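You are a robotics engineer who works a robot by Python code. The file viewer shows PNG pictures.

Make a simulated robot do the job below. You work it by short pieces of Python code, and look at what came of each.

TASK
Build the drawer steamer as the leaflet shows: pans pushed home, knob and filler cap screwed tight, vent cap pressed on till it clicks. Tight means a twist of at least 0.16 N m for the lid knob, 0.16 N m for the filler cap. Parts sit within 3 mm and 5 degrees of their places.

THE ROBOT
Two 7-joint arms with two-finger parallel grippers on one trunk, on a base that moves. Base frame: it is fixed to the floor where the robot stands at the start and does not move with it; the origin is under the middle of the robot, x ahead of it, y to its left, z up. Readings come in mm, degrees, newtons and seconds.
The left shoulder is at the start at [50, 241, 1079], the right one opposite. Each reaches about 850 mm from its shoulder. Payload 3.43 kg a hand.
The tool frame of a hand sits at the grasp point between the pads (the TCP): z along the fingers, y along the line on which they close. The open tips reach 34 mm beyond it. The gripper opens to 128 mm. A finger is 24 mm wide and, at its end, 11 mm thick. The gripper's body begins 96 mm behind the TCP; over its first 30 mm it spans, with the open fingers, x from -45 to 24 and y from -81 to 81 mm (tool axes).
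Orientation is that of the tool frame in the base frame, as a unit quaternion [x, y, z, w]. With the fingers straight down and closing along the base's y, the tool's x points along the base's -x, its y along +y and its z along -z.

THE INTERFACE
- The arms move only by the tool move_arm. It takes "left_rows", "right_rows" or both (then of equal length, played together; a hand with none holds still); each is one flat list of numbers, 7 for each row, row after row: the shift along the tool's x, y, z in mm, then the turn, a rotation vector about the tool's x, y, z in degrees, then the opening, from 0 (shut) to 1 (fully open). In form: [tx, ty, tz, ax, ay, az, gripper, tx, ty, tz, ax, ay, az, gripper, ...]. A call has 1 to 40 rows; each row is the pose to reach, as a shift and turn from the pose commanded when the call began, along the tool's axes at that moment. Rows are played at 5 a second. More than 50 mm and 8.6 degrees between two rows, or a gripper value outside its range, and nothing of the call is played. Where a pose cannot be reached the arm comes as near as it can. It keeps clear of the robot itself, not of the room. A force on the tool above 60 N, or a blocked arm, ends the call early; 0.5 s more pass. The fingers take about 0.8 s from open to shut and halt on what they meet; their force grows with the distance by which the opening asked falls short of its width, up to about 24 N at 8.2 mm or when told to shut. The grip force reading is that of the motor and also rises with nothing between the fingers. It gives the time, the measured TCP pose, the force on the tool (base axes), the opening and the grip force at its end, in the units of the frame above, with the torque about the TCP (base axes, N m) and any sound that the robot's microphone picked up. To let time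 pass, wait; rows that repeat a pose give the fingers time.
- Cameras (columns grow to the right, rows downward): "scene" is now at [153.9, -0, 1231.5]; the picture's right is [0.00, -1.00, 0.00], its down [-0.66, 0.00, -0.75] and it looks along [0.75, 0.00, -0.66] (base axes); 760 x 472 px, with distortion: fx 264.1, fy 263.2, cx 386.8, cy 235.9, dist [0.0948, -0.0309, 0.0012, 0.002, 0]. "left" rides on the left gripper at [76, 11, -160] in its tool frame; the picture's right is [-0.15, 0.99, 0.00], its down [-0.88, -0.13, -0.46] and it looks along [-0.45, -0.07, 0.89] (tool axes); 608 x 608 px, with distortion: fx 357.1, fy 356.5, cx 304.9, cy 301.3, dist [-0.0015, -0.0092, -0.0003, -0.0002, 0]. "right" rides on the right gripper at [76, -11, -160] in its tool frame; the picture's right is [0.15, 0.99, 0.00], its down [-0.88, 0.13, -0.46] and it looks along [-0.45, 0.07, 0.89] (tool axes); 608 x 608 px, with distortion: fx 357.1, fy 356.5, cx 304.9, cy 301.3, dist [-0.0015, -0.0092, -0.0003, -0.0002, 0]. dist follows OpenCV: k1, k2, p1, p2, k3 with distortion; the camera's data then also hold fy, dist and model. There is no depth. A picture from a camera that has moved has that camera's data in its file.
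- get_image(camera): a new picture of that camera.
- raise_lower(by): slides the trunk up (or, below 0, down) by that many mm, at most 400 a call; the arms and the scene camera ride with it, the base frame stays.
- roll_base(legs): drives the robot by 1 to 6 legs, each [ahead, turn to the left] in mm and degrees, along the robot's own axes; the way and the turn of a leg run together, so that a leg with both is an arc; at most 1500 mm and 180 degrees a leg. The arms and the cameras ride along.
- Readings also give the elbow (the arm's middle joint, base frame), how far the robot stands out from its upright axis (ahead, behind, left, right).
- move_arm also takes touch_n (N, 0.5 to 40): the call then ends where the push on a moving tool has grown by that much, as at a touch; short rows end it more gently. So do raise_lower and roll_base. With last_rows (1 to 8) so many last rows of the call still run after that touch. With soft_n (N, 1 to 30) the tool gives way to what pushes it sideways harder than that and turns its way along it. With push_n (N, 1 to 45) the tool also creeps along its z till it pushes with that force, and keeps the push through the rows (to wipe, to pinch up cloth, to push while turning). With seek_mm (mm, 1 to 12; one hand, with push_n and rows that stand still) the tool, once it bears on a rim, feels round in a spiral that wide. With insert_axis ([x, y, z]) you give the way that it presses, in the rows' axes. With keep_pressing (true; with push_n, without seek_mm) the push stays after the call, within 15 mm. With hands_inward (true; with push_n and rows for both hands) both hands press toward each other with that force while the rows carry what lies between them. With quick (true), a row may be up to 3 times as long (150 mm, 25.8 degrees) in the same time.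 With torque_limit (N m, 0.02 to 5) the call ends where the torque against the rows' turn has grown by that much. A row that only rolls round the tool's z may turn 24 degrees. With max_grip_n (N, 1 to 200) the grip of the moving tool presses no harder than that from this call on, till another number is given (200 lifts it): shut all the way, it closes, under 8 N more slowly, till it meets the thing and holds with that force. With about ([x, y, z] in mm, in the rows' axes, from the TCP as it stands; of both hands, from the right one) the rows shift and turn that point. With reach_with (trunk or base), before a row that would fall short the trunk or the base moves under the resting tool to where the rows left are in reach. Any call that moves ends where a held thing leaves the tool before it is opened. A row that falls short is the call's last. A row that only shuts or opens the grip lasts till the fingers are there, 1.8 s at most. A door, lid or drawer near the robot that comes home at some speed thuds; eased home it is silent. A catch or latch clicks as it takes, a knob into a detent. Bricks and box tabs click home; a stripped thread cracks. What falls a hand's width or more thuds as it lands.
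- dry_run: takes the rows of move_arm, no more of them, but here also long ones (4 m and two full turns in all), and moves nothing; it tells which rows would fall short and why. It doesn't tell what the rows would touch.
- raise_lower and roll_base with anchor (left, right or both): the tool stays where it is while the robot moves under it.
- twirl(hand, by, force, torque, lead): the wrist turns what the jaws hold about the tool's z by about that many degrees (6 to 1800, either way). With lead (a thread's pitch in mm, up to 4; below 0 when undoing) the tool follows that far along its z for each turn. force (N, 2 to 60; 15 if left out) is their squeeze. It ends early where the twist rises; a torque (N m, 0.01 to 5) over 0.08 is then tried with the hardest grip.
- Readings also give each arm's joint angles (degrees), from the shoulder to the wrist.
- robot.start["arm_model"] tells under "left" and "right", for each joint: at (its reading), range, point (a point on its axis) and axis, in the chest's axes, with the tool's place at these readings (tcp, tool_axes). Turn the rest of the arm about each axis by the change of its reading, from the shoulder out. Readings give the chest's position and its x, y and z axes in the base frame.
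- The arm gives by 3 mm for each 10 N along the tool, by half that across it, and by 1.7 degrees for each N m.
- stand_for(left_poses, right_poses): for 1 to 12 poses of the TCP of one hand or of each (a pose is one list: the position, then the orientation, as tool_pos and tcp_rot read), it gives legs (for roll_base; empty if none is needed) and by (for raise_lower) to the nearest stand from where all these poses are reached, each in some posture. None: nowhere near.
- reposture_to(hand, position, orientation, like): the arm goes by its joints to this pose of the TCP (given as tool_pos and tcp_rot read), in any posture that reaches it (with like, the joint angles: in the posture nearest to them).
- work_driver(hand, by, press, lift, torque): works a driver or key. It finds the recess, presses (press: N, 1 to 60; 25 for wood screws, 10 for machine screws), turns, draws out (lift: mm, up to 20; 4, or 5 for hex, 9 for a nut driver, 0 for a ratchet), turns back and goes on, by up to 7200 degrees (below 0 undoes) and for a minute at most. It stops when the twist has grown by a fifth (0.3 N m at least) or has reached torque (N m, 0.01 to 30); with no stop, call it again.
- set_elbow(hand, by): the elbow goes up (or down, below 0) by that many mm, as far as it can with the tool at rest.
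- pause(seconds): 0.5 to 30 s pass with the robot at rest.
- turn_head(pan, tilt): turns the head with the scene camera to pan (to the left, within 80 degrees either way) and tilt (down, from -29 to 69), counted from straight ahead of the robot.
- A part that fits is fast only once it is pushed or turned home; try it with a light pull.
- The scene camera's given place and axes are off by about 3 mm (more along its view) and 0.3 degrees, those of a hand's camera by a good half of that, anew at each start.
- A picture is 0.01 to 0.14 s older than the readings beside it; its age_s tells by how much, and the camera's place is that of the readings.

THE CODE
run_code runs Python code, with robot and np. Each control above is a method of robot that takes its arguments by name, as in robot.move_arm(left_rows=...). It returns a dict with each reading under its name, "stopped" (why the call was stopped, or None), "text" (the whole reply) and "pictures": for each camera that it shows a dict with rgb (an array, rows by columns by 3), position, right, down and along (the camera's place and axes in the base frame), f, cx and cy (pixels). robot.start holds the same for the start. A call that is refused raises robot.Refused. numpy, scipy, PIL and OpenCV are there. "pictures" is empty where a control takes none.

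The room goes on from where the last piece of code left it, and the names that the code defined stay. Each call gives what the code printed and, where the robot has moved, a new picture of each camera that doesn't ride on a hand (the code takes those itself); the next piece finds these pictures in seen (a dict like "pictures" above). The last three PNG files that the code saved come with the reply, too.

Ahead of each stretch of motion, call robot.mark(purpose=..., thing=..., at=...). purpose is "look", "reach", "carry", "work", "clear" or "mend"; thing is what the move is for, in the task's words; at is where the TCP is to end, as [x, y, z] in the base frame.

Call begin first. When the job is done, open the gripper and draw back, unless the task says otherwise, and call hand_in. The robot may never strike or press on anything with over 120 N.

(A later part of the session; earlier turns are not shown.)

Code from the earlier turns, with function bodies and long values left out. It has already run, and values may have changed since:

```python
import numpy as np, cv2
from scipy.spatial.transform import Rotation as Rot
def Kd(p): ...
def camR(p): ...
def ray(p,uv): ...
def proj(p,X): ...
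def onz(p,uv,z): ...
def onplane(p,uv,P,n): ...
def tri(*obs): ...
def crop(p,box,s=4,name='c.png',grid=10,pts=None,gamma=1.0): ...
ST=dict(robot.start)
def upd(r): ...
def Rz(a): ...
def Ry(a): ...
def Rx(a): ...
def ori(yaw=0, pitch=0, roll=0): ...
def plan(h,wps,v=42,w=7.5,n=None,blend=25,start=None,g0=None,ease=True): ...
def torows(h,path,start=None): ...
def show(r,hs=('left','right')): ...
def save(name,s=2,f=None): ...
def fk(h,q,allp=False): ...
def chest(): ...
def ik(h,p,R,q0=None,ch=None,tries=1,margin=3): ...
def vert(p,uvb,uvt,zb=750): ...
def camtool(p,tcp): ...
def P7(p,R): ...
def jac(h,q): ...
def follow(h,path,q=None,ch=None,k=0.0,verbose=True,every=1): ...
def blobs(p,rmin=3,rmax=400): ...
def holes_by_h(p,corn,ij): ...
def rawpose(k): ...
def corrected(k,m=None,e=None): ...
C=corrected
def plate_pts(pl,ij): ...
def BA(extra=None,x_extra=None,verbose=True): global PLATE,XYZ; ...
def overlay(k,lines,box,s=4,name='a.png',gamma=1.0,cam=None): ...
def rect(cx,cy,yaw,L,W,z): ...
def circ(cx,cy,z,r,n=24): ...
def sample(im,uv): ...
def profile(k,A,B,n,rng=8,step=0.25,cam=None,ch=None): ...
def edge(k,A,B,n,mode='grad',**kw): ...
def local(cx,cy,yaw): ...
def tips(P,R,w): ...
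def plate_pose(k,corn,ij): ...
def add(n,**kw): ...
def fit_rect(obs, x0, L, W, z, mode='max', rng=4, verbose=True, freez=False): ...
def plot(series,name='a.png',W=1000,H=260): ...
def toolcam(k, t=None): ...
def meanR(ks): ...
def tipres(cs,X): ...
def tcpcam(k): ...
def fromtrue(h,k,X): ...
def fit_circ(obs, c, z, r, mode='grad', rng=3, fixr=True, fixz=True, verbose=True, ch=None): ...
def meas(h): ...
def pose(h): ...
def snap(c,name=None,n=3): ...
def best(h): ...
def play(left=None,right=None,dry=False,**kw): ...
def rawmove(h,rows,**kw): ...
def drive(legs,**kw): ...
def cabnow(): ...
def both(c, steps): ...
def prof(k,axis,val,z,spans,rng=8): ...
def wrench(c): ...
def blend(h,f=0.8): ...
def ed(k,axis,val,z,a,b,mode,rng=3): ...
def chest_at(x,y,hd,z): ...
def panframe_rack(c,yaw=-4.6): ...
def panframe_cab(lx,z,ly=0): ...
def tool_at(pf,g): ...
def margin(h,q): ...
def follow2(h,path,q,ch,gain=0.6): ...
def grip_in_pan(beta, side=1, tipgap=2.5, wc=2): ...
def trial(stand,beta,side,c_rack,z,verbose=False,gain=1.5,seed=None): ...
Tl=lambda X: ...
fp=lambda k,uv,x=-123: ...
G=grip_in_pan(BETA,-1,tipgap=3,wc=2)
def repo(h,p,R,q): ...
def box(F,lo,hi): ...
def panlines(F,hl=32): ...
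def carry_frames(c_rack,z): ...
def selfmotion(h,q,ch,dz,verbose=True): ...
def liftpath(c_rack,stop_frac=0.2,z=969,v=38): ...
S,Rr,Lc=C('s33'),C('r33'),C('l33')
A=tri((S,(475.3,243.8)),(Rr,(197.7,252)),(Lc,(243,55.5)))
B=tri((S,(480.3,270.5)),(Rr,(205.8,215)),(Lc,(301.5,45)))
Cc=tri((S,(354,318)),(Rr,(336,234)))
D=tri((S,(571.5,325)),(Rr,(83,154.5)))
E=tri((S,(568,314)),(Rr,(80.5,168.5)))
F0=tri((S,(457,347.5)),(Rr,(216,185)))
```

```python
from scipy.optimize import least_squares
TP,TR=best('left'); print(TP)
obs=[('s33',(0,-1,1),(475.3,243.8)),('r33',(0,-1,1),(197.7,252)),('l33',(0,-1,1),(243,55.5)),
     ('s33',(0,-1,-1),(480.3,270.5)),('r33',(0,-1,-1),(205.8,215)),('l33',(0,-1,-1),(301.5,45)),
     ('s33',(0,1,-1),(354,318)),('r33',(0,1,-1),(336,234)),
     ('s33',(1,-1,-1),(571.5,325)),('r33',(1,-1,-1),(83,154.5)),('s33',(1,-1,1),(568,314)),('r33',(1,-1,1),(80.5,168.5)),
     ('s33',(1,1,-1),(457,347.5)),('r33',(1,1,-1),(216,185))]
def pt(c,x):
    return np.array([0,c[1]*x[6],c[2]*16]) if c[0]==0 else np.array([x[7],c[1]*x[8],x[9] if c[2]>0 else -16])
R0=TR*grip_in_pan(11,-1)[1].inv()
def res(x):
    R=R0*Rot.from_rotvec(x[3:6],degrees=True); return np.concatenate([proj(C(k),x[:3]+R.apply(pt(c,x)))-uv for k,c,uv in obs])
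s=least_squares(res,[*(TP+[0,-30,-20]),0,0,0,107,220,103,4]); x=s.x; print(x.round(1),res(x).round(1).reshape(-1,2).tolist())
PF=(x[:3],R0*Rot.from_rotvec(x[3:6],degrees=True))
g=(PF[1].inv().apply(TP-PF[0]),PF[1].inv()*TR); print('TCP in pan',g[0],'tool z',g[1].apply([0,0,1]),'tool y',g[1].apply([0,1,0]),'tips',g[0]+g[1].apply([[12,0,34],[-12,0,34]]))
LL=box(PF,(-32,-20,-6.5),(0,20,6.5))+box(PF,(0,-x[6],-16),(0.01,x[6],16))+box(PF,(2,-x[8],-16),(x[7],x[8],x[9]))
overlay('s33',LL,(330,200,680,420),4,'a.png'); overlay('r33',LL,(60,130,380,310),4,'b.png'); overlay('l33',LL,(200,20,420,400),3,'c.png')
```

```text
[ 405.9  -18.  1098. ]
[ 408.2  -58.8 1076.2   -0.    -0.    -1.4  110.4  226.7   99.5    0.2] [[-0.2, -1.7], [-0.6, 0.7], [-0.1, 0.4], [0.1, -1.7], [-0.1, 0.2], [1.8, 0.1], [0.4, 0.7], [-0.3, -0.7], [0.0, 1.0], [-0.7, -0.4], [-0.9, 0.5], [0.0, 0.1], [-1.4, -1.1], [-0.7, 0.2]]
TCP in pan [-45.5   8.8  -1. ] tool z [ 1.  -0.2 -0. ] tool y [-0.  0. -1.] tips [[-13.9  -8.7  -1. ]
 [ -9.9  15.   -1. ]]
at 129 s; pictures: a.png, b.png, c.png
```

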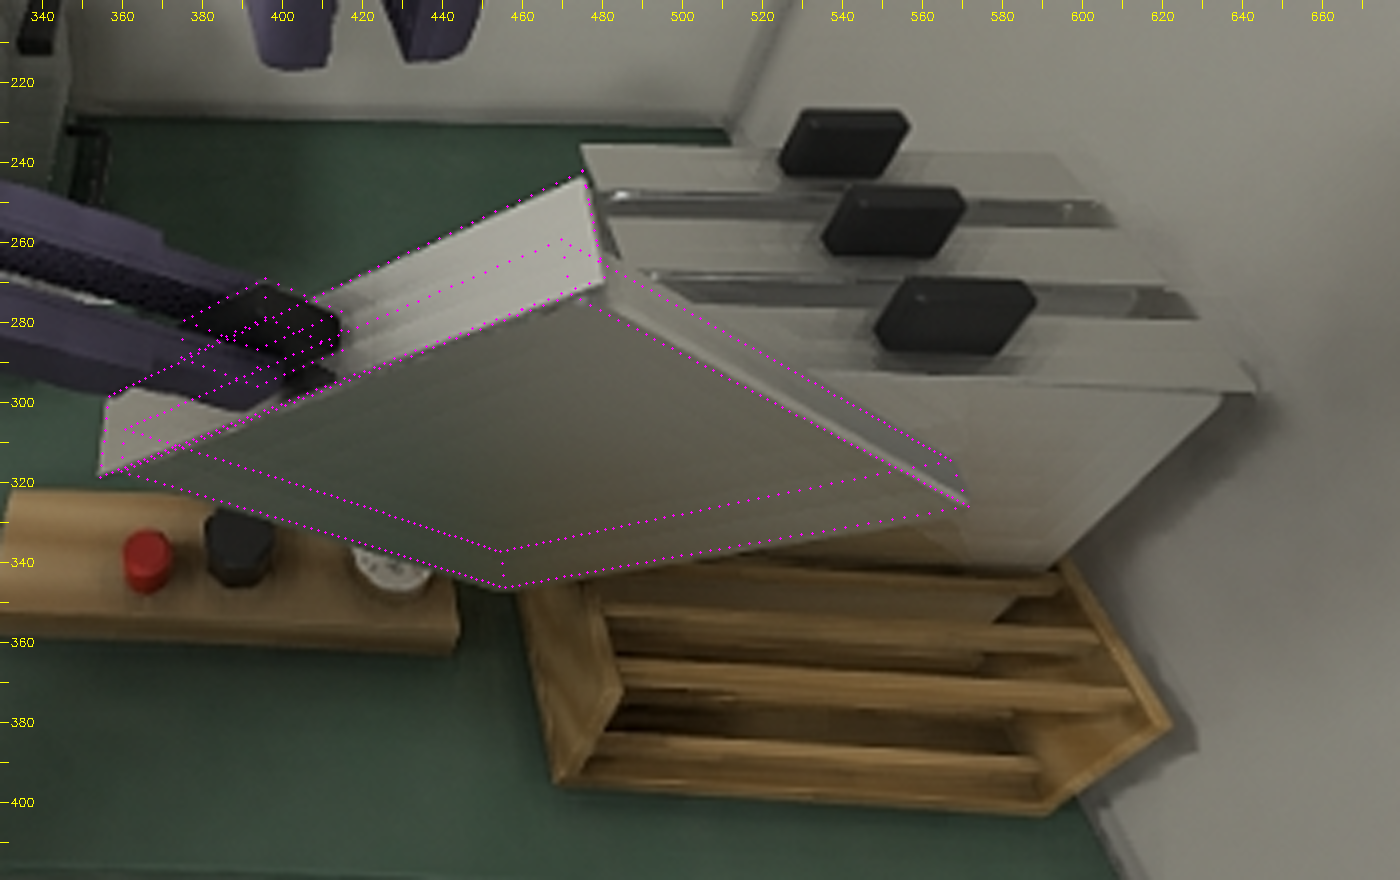

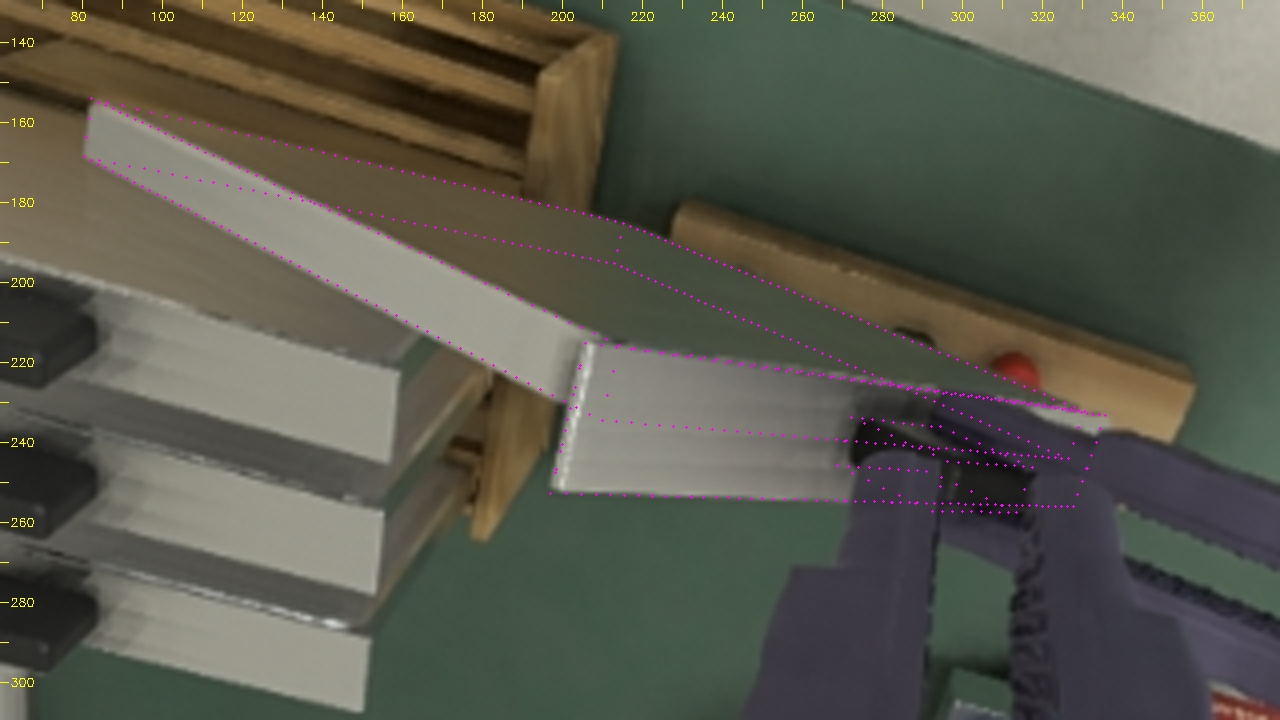

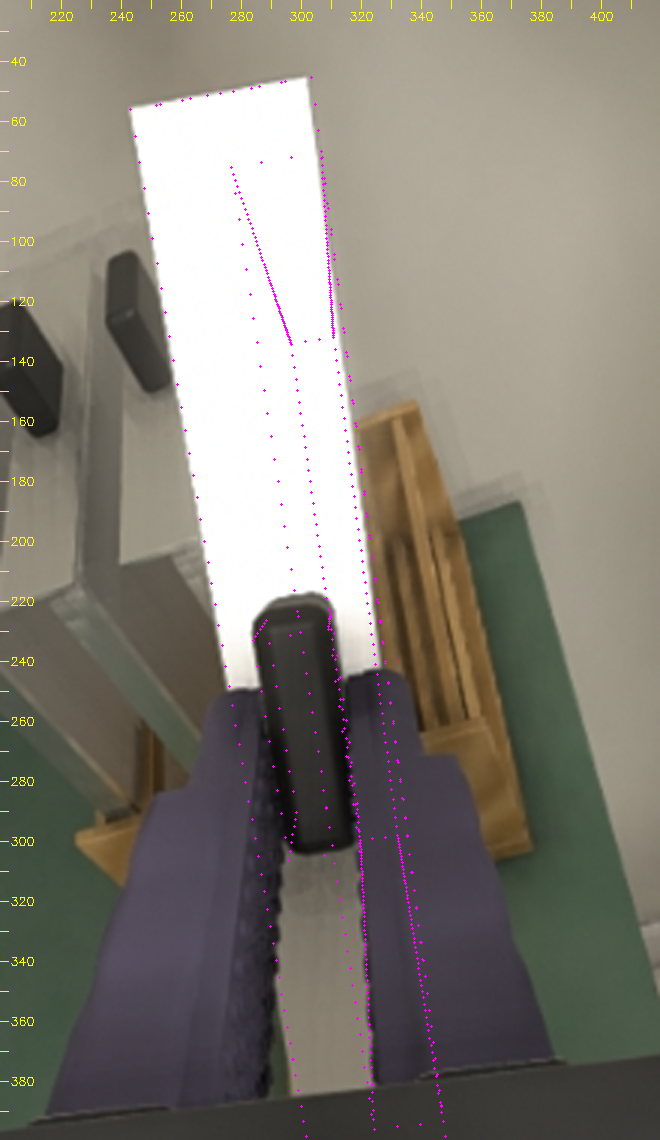

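```python
g1=(g[0]*[1,1,0],Rz(-9.6)*ori(0,90,-90)); print(np.degrees((g1[1].inv()*g[1]).magnitude()), g[1].apply([0,0,1]).round(3).tolist())
PL=228
def carry2(F0,z):
    pre=panframe_cab(-123-PL-15,z)
    return [F0,(F0[0]+[0,0,25],F0[1]),(np.array([(F0[0][0]+pre[0][0])/2+8,(F0[0][1]+pre[0][1])/2,1005]),Rz(-4.8)*Ry(48)),pre,panframe_cab(-125,z)]
for xy in[(430,120),(450,150),(470,150),(450,200)]:
    F1=panframe_rack([*xy,760+PL],-4.7)
    w1=tool_at((F1[0]+[0,0,35],F1[1]),g1); w2=tool_at(F1,g1); w3=tool_at(F1,G)
    pth=plan('left',[(w1[0],w1[1],0),(w2[0],w2[1],0),(w3[0],w3[1],0)],v=35)
    r=play(left=pth,dry=True)
    o=follow2('left',pth,ST['left_joint angles'],chest()); print(xy,'min margins',np.min([margin('left',a[0]) for a in o],0).round(),'end',o[-1][0].round(),o[-1][1].round())
    q,mg=selfmotion('left',o[-1][0],chest(),1000-o[-1][1][2],verbose=False); print('  self',q.round(),mg.round())
    W=[tool_at(f,G) for f in carry2(F1,969)]
    p2=plan('left',[(w[0],w[1],0) for w in W[1:]],start=W[0],v=35)
    o2=follow2('left',p2,q,chest()); print('  rest',np.min([margin('left',a[0]) for a in o2],0).round(),max(a[2] for a in o2).round(1),o2[-1][0].round(),o2[-1][1].round())
```

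```text
0.058323990758782106 [0.986, -0.166, -0.0]
17 rows: every row is in reach
(430, 120) min margins [41. 68. 30. 12. 17. 42. 21.] end [  94.   79. -106.  114.  147.  -55.   98.] [ 208.  519. 1195.]
  self [ 15.  47.  -1. 114. 109. -90. 126.] [77. 68. 43. 30. 18. 25. 46.]
  rest [ 42.  37. 106.  15.  49.  25.  46.] 0.0 [ 18.  23.  16.  77. 104. -81.  11.] [223. 341. 931.]
17 rows: every row is in reach
(450, 150) min margins [43. 68. 31. 13. 15. 38. 27.] end [  93.   79. -105.  107.  149.  -61.   94.] [ 209.  518. 1195.]
  self [ 18.  46.   1. 107. 110. -96. 122.] [78. 68. 44. 37. 15. 19. 50.]
  rest [ 42.  37. 106.  18.  49.  20.  50.] 0.0 [ 18.  23.  16.  77. 104. -81.  11.] [223. 341. 931.]
17 rows: every row is in reach
(470, 150) min margins [45. 71. 32. 13. 15. 38. 29.] end [  91.   76. -101.  103.  149.  -62.   94.] [ 225.  512. 1192.]
  self [ 22.  44.  -1. 103. 108. -97. 121.] [81. 67. 47. 41. 15. 18. 51.]
  rest [ 42.  37. 106.  20.  49.  19.  50.] 0.0 [ 18.  23.  16.  77. 104. -81.  11.] [223. 342. 931.]
17 rows: every row is in reach
(450, 200) min margins [44. 64. 33. 12. 14. 33. 33.] end [  96.   83. -107.  102.  150.  -69.   89.] [ 190.  524. 1195.]
  self [  16.   46.    9.  102.  111. -104.  118.] [76. 64. 42. 42. 14. 11. 54.]
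  rest [ 42.  37. 105.  21.  49.  13.  54.] 0.0 [ 18.  23.  16.  77. 104. -81.  11.] [223. 341. 931.]
at 129 s; pictures: scene
```

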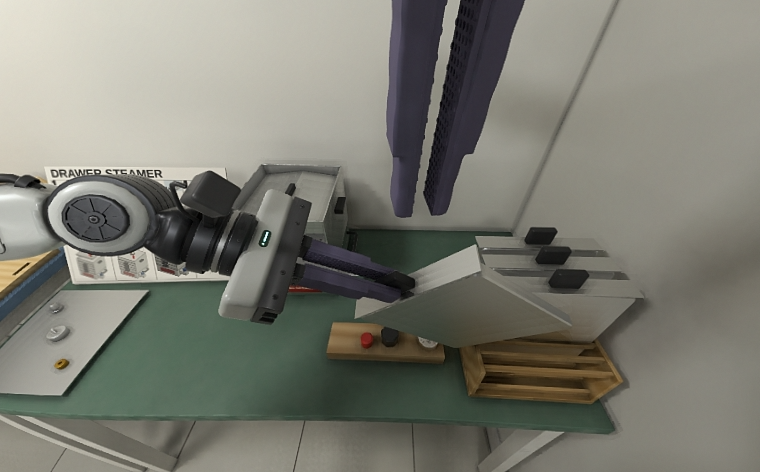

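```python
F1=panframe_rack([428,160,760+PL],-4.7)
w1=tool_at((F1[0]+[0,0,55],F1[1]),g1); w2=tool_at((F1[0]+[0,0,14],F1[1]),g1)
blend('left',0.5)
pth=plan('left',[(w1[0],w1[1],0),(w2[0],w2[1],0)],v=30,w=6)
for p in pth:
    R=p[1]*g1[1].inv(); P=p[0]-R.apply(g1[0]); print(p[0], P+R.apply([PL,100,-8]), P+R.apply([PL,-100,-8]))
r=play(left=pth,dry=True)
```

```text
[ 405.4  -13.  1097.5] [ 438.8 -161.5  852.6] [ 394.2 -290.3  999. ]
[ 407.4    3.1 1096.7] [ 439.1 -126.   840.8] [ 397.4 -265.9  977.5]
[ 410.2   24.8 1095.6] [439.1 -77.  827.4] [ 401.3 -230.7  949.6]
[ 413.    46.6 1094.6] [438.6 -26.8 816.8] [ 404.5 -192.7  923.2]
[ 415.8   68.3 1093.5] [437.7  24.1 809.3] [ 407.2 -152.2  898.6]
[ 418.6   90.  1092.4] [436.2  75.5 804.9] [ 409.2 -109.5  876.1]
[ 421.4  111.8 1091.3] [434.4 127.  803.6] [410.7 -64.6 855.8]
[ 424.2  133.5 1090.2] [432.3 178.3 805.5] [411.6 -17.9 838. ]
[ 426.9  154.7 1088.5] [429.9 227.9 809.5] [411.9  29.2 822.6]
[ 428.5  167.  1074.8] [428.4 256.2 800.5] [411.9  56.9 802.2]
[ 428.7  168.8 1054.9] [428.2 260.3 781.4] [411.8  61.  781.4]
[ 428.7  168.8 1047.5] [428.2 260.3 774. ] [411.8  61.  774. ]
12 rows: every row is in reach
at 129 s; pictures: scene
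```

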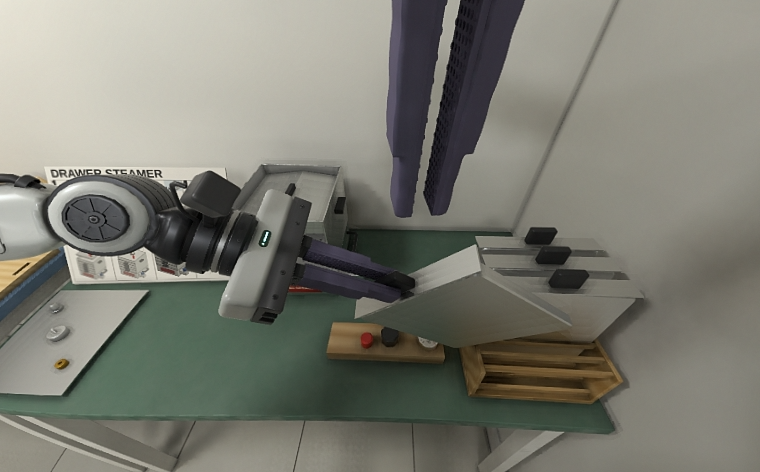

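```python
w1=tool_at((F1[0]+[0,0,68],F1[1]),g1)
pth=plan('left',[(w1[0],w1[1],0),(w2[0],w2[1],0)],v=30,w=6)
r=play(left=pth,dry=True)
if 'every row is in reach' in r['text']:
    robot.mark(purpose='mend',thing='pan',at=w2[0].tolist())
    play(left=pth)
snap('left','l34'); snap('scene','s34'); snap('right','r34')
def panin(g_,T=None):
    T=T or best('left'); R=T[1]*g_[1].inv(); return T[0]-R.apply(g_[0]),R
def pl2(F): return box(F,(-32,-20,-6.5),(0,20,6.5))+box(F,(0,-110,-16),(0.01,110,16))+box(F,(2,-100,-16),(PL,100,0))
PF=panin(g1); LL=pl2(PF)
overlay('s34',LL,(130,180,430,420),4,'a.png'); overlay('r34',LL,(250,130,608,400),4,'b.png'); overlay('l34',LL,(200,20,420,400),3,'c.png')
```

```text
12 rows: every row is in reach
left cmd [ 428.7  168.8 1047.5] best [ 425.6  168.4 1045.3] rot err [-0.76, 0.14, 0.09] elbow [271.6, 469.0, 1294.7]
stopped: None t 131.6 base [44.5, -14.0, -3.4] chest [45.6, -13.8, 1198.3]
left tool_pos=[424.7, 167.4, 1046.0] tcp_rot=[-0.676, 0.732, -0.061, -0.067] wrist_force=[-0.2, 0.2, -3.8] torque=[0.01, 0.0, -0.01] gripper_width=13.5 finger_force=24.5 joint angles=[125.5, 58.6, -114.9, 122.5, 113.8, -76.9, 147.4]
  > left joints allow a turn about the tool's z of: [320.0, -30.0]
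at 132 s; pictures: scene, a.png, b.png, c.png
```

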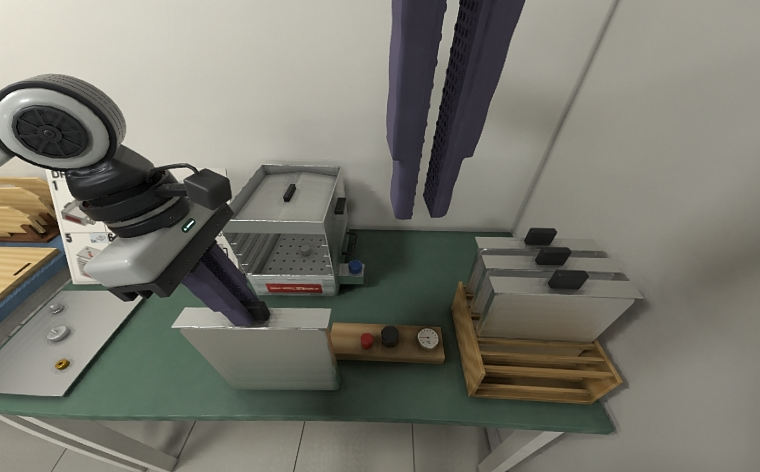

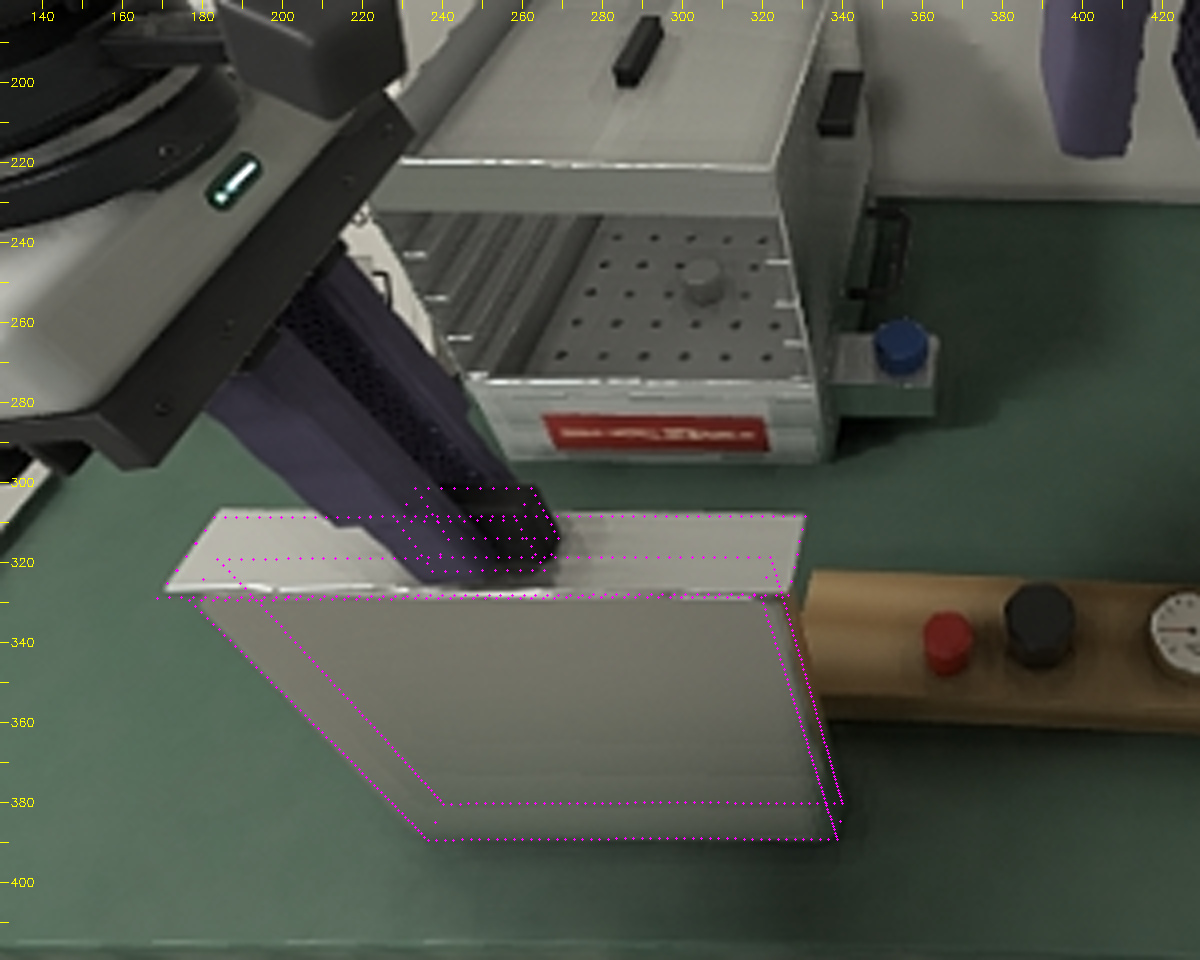

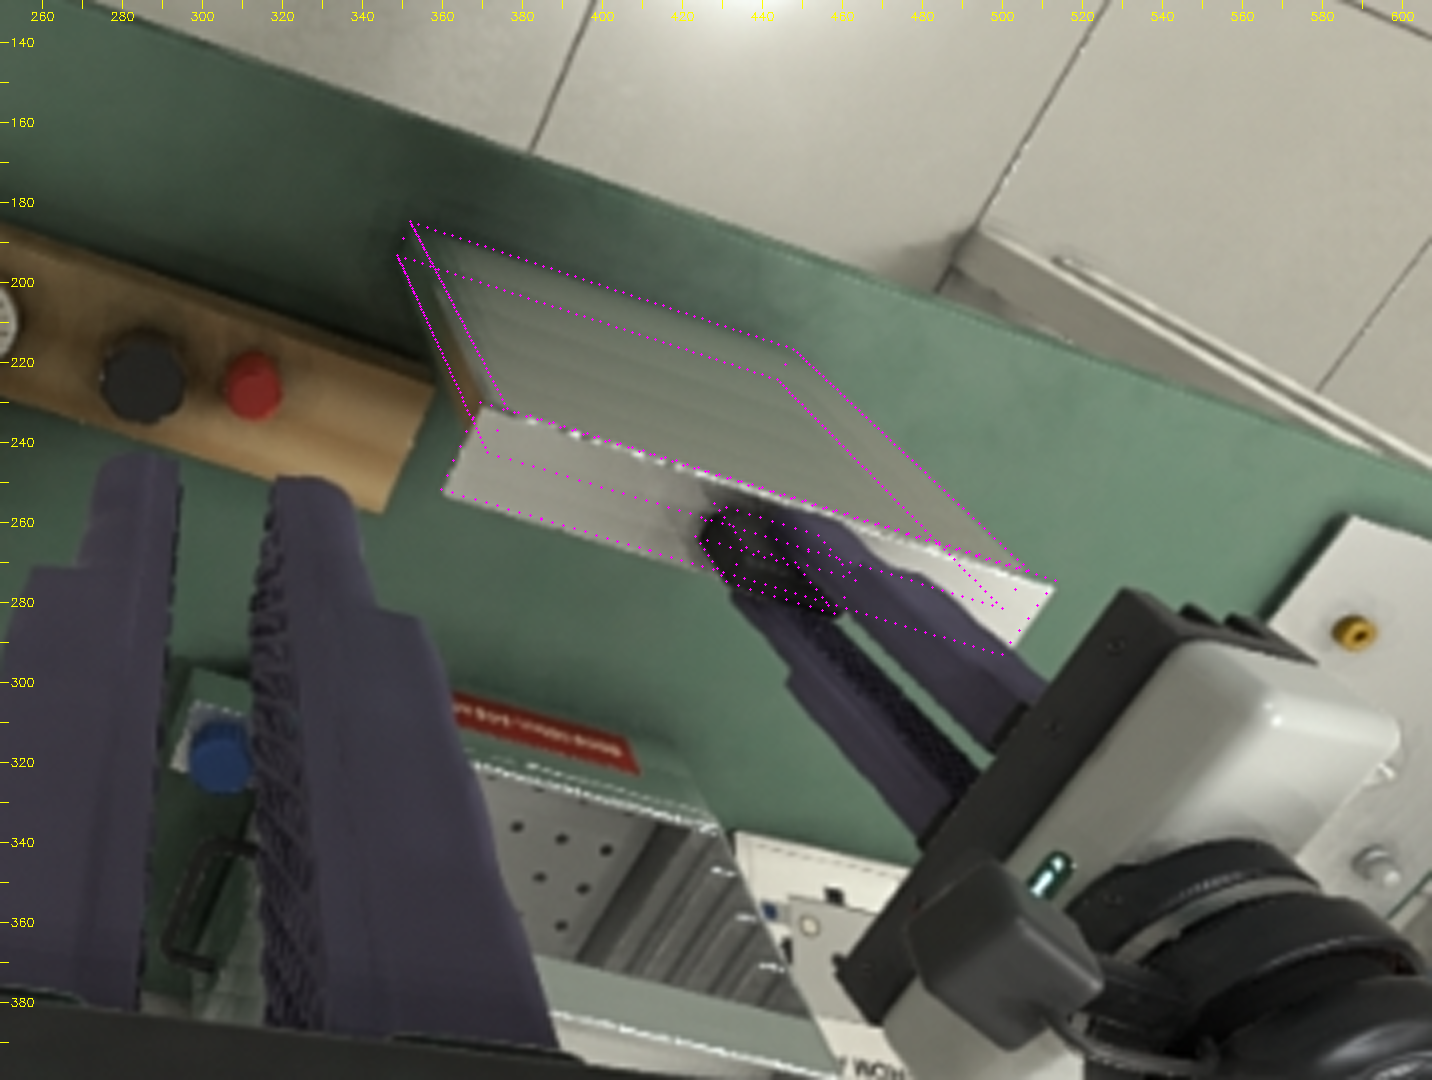

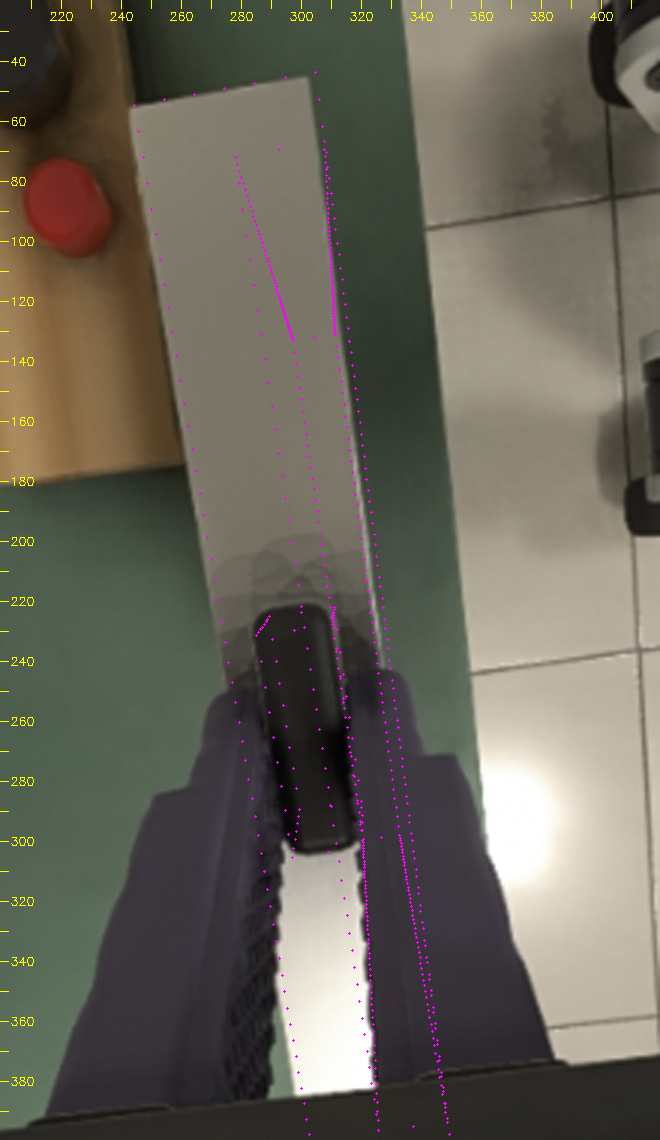

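```python
p0,R0=pose('left')
pth=[(p0+[0,0,-d],R0,0) for d in(4,7,9,11,12.5,14,15.5,17,18.5,20)]
r=play(left=pth,touch_n=4)
snap('left','l35'); snap('scene','s35'); snap('right','r35')
PF=panin(g1); print(PF[0],(PF[1]*F1[1].inv()).as_rotvec(degrees=True)); LL=pl2(PF)
crop('s35',(160,290,360,410),6,'a.png'); crop('r35',(335,170,535,310),6,'b.png'); crop('l35',(200,20,420,400),3,'c.png')
```

```text
left cmd [ 428.7  168.8 1039.1] best [ 426.8  167.6 1039.1] rot err [-0.32, 0.08, 0.1] elbow [277.0, 467.2, 1294.0]
stopped: stopped in row 4 (left hand): the force on the tool changed by as much as was asked; the commanded pose now lies on the row's line, as far along as the tool got t 132.9 base [44.6, -14.0, -3.4] chest [45.3, -13.1, 1194.8]
left tool_pos=[425.9, 167.1, 1038.9] tcp_rot=[-0.676, 0.732, -0.058, -0.064] wrist_force=[0.9, 0.7, -3.2] torque=[-0.02, -0.01, 0.01] gripper_width=13.5 finger_force=24.3 joint angles=[126.5, 57.7, -117.0, 122.6, 113.6, -75.8, 147.4]
  > left joints allow a turn about the tool's z of: [320.0, -30.0]
  > stopped in row 4 (left hand): the force on the tool changed by as much as was asked; the commanded pose now lies on the row's line, as far along as the tool got
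[426.  158.5 993.7] [-0.3  0.1  0.1]
at 133 s; pictures: scene, a.png, b.png, c.png
```

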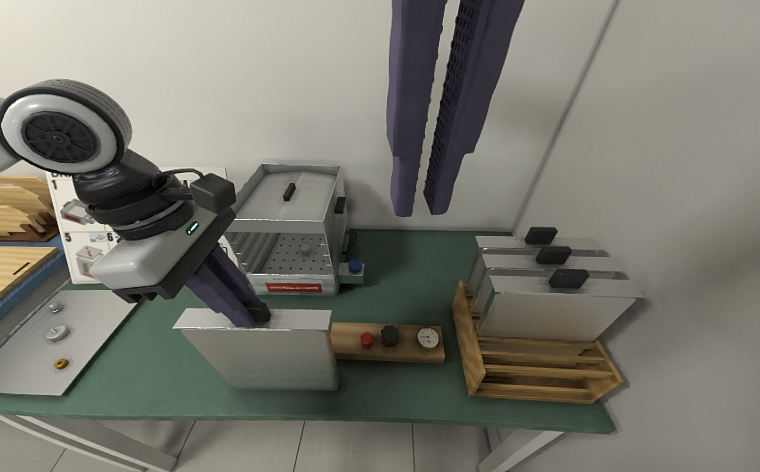

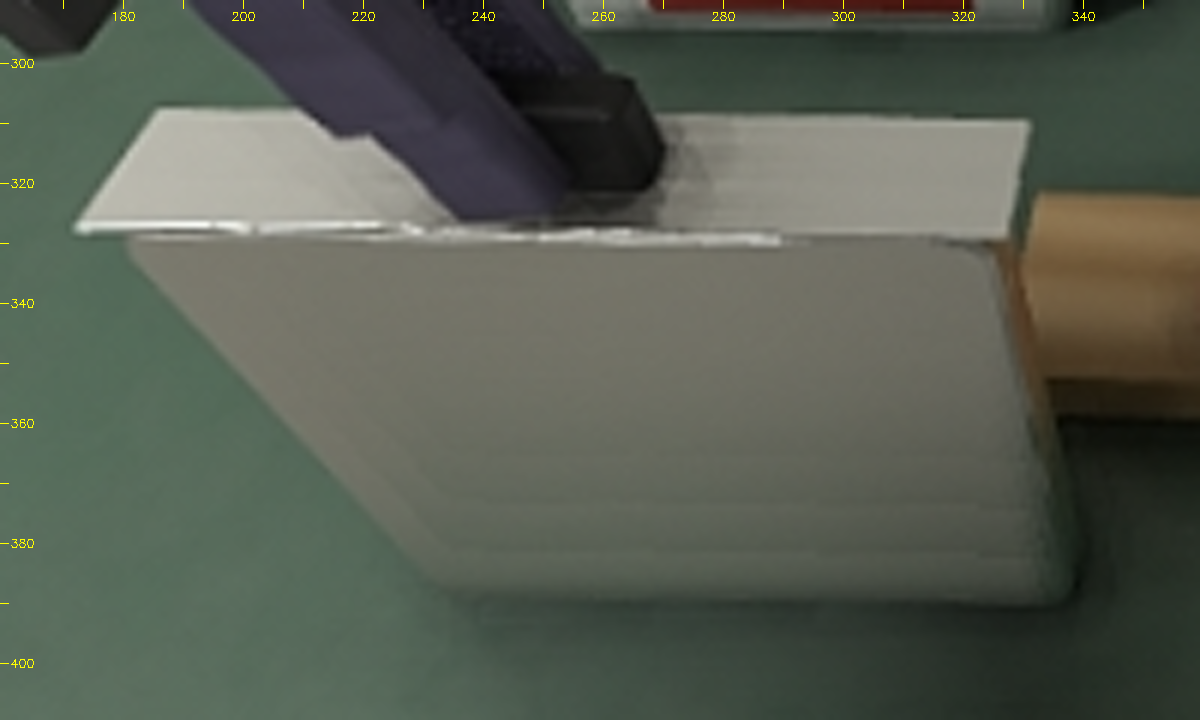

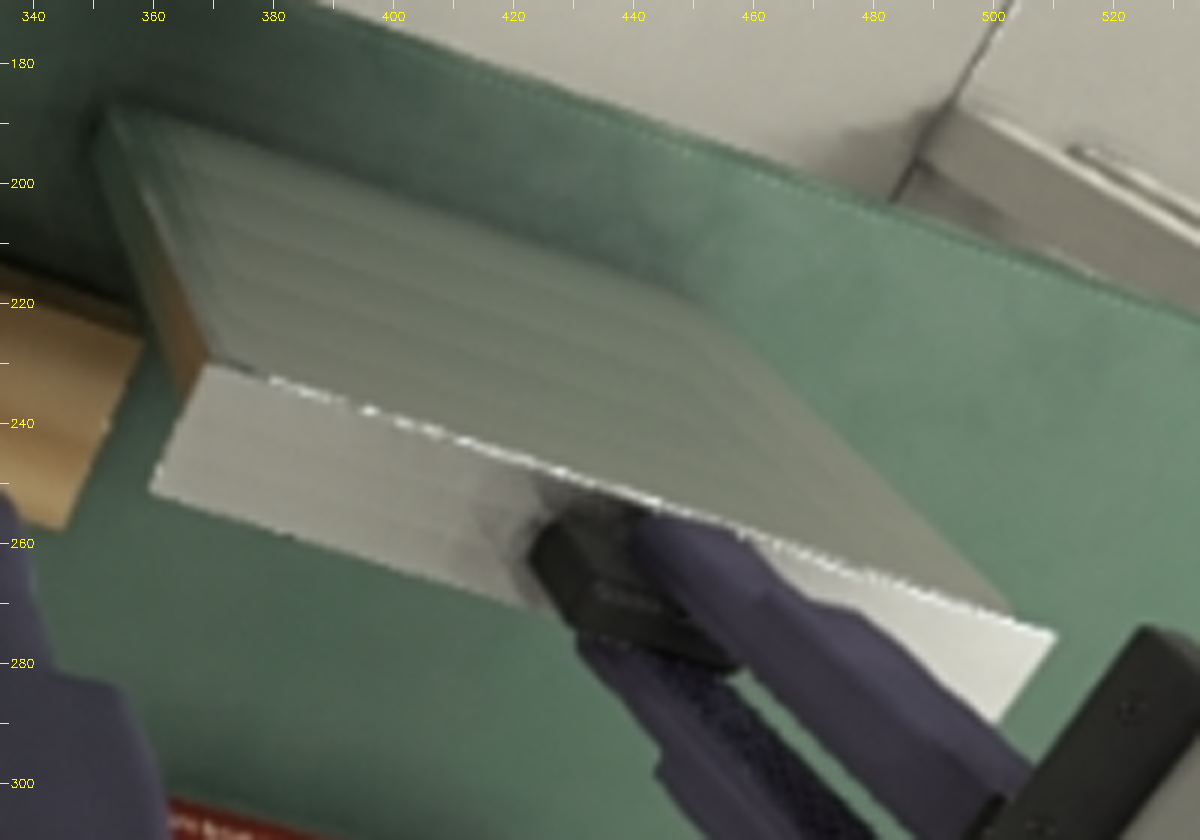

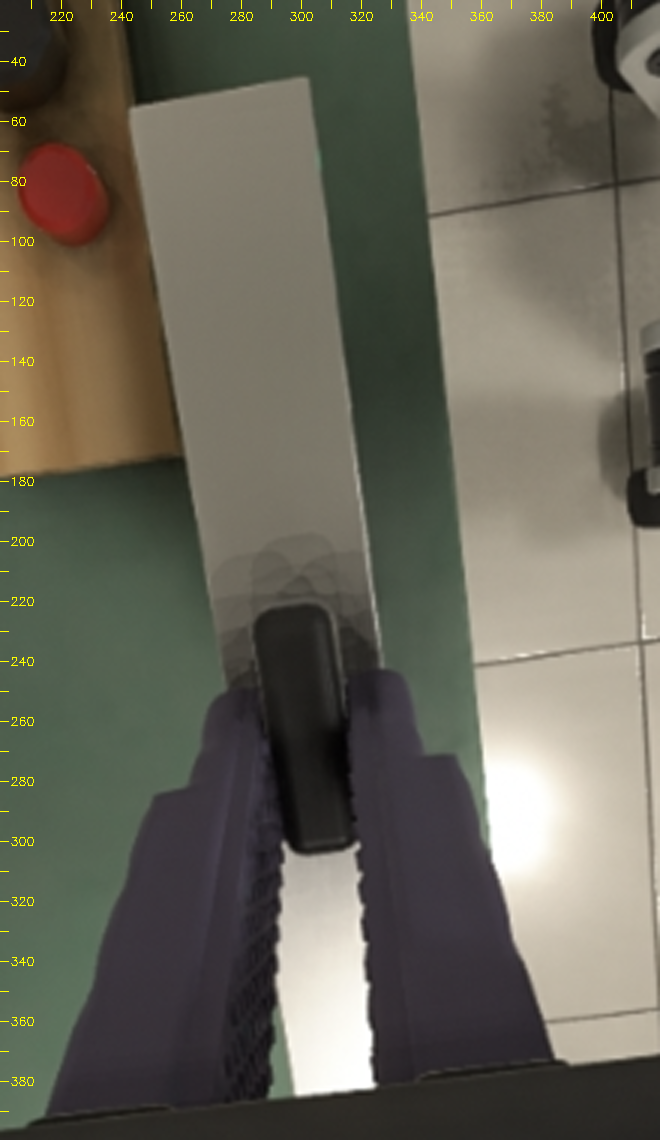

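```python
obs=[('s35',(1,1),(185.3,307.3)),('s35',(-1,1),(331.3,309.3)),('s35',(-1,-1),(327.3,329.3)),('s35',(1,-1),(171.8,328.5)),
     ('r35',(-1,1),(359.2,251.3)),('r35',(-1,-1),(368.5,229.8)),('r35',(1,-1),(510.8,275.5)),('l35',(-1,1),(242.8,56)),('l35',(-1,-1),(302,45.3))]
def res(x):
    R=Rz(x[3])*Ry(90); return np.concatenate([proj(C(k),x[:3]+R.apply([0,c[0]*x[4],c[1]*x[5]]))-uv for k,c,uv in obs])
s=least_squares(res,[426,158,993,-4.7,110,16]); x=s.x; print(x.round(2).tolist(),res(x).round(1).reshape(-1,2).tolist())
PF=(x[:3],Rz(x[3])*Ry(90)); T=best('left'); print('TCP in pan',PF[1].inv().apply(T[0]-PF[0]))
def pl2(F,hw=102,top=2): return box(F,(-32,-20,-6.75),(0,20,6.75))+box(F,(0,-x[4],-x[5]),(0.01,x[4],x[5]))+box(F,(2,-hw,-x[5]),(233,hw,top))
LL=pl2(PF)
overlay('s35',LL,(160,290,360,410),6,'a.png'); overlay('r35',LL,(335,170,535,310),6,'b.png'); overlay('l35',LL,(220,180,380,400),5,'c.png')
```

```text
[427.33, 158.4, 994.6, -4.74, 109.55, 15.85] [[-0.2, 0.6], [-0.0, -0.3], [-0.2, -1.1], [-0.6, -1.0], [-0.8, -0.2], [-0.7, 0.0], [-0.7, -0.6], [-0.0, 0.1], [0.7, 0.2]]
TCP in pan [-44.5   9.1  -1.3]
at 133 s; pictures: a.png, b.png, c.png
```

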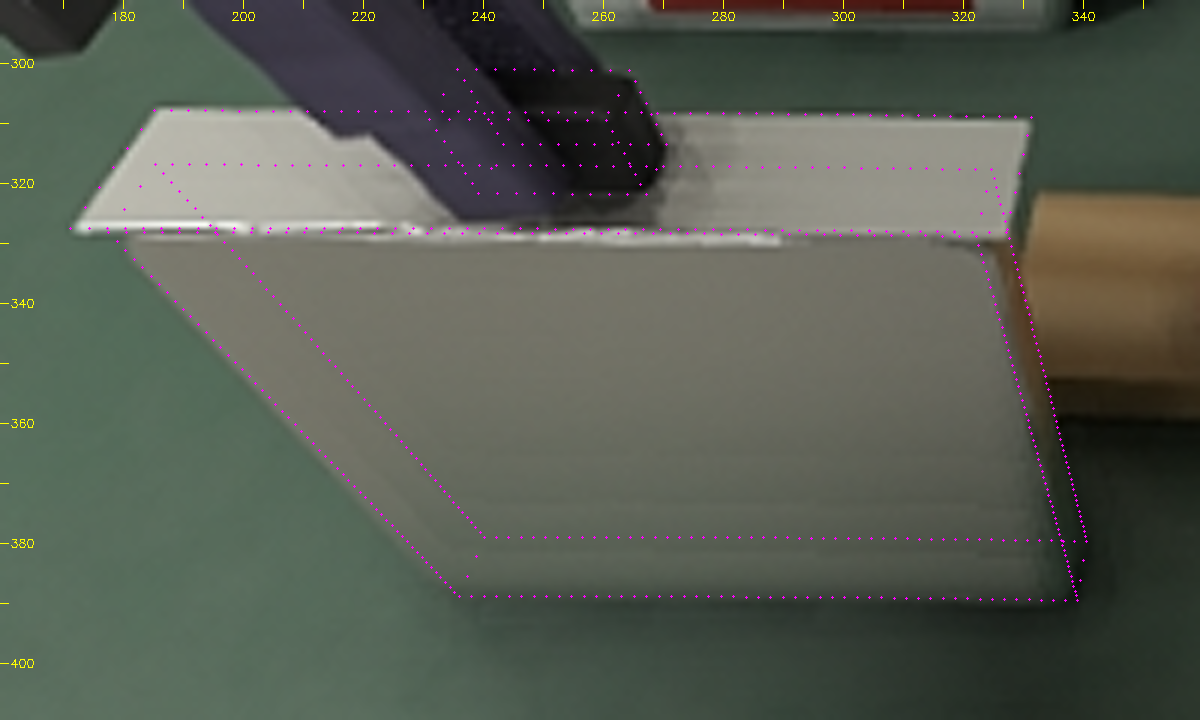

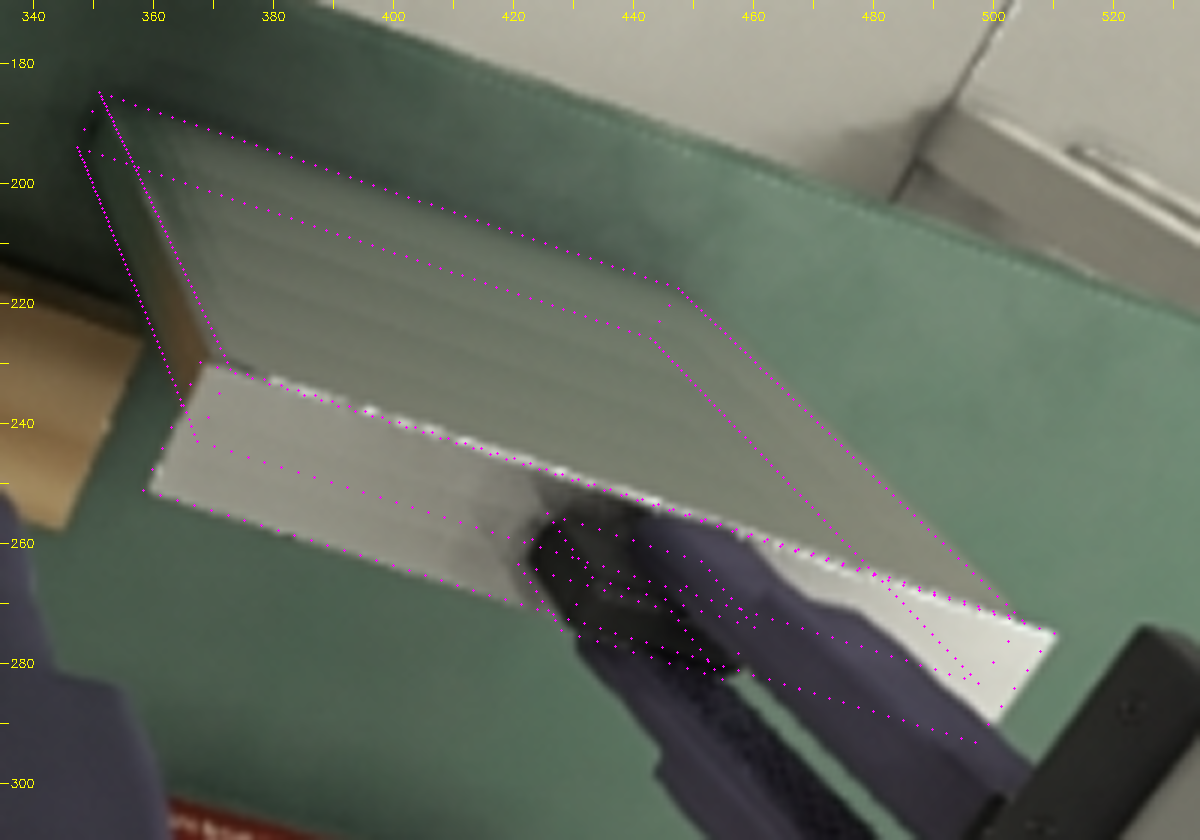

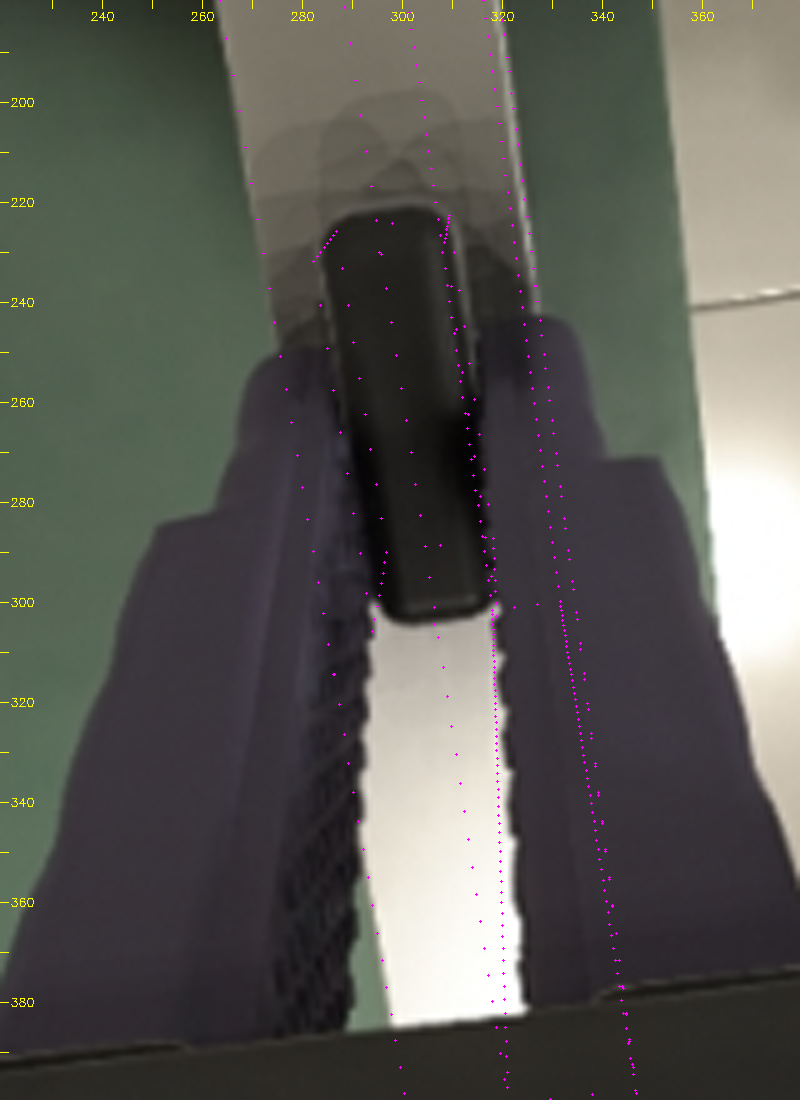

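```python
PL=234; PFb=(np.array([426.6,158.4,994.0]),Rz(-4.7)*Ry(90))
blend('left',0.7); p0,R0=pose('left')
pth=[(p0,R0,0.16),(p0,R0,0.16)]
N=9
for i in range(1,N+1):
    u=i/N; u=u*u*(3-2*u)*0.5+u*0.5
    gg=grip_in_pan(9.6+(60-9.6)*u,-1,tipgap=9+(2.5-9)*u**1.5,wc=15+(2-15)*u); w=tool_at(PFb,gg); pth.append((w[0],w[1],0.16))
pth=pth[:1]+pth[2:]
for p in pth: print(p[0])
r=play(left=pth,dry=True)
if 'every row is in reach' in r['text']:
    robot.mark(purpose='mend',thing='pan',at=pth[-1][0].tolist())
    play(left=pth)
snap('left','l36'); snap('scene','s36'); snap('right','r36')
LL=pl2(PFb)
overlay('s36',LL,(160,270,360,410),6,'a.png'); overlay('r36',LL,(335,170,535,310),6,'b.png'); overlay('l36',LL,(220,150,380,400),5,'c.png')
```

```text
[ 427.4  167.9 1039.1]
[ 427.4  168.5 1038.7]
[ 427.6  170.4 1038.6]
[ 427.8  172.7 1037.9]
[ 428.   175.2 1036.4]
[ 428.2  177.6 1034.3]
[ 428.4  179.8 1031.7]
[ 428.5  181.6 1028.8]
[ 428.6  182.9 1026. ]
[ 428.7  183.8 1023.9]
10 rows: every row is in reach
left cmd [ 428.7  183.8 1023.9] best [ 429.4  184.  1025.8] rot err [0.03, -0.06, 0.02] elbow [185.1, 525.9, 1203.2]
stopped: None t 135.8 base [44.5, -14.0, -3.4] chest [45.2, -13.2, 1194.8]
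left tool_pos=[427.4, 183.5, 1025.2] tcp_rot=[-0.587, 0.637, -0.339, -0.367] wrist_force=[0.1, -0.1, 0.2] torque=[0.0, -0.03, -0.01] gripper_width=21.0 finger_force=0.1 joint angles=[104.2, 83.4, -115.3, 111.6, 149.1, -61.0, 93.7]
  > left joints allow a turn about the tool's z of: [260.0, -80.0]
at 136 s; pictures: scene, a.png, b.png, c.png
```

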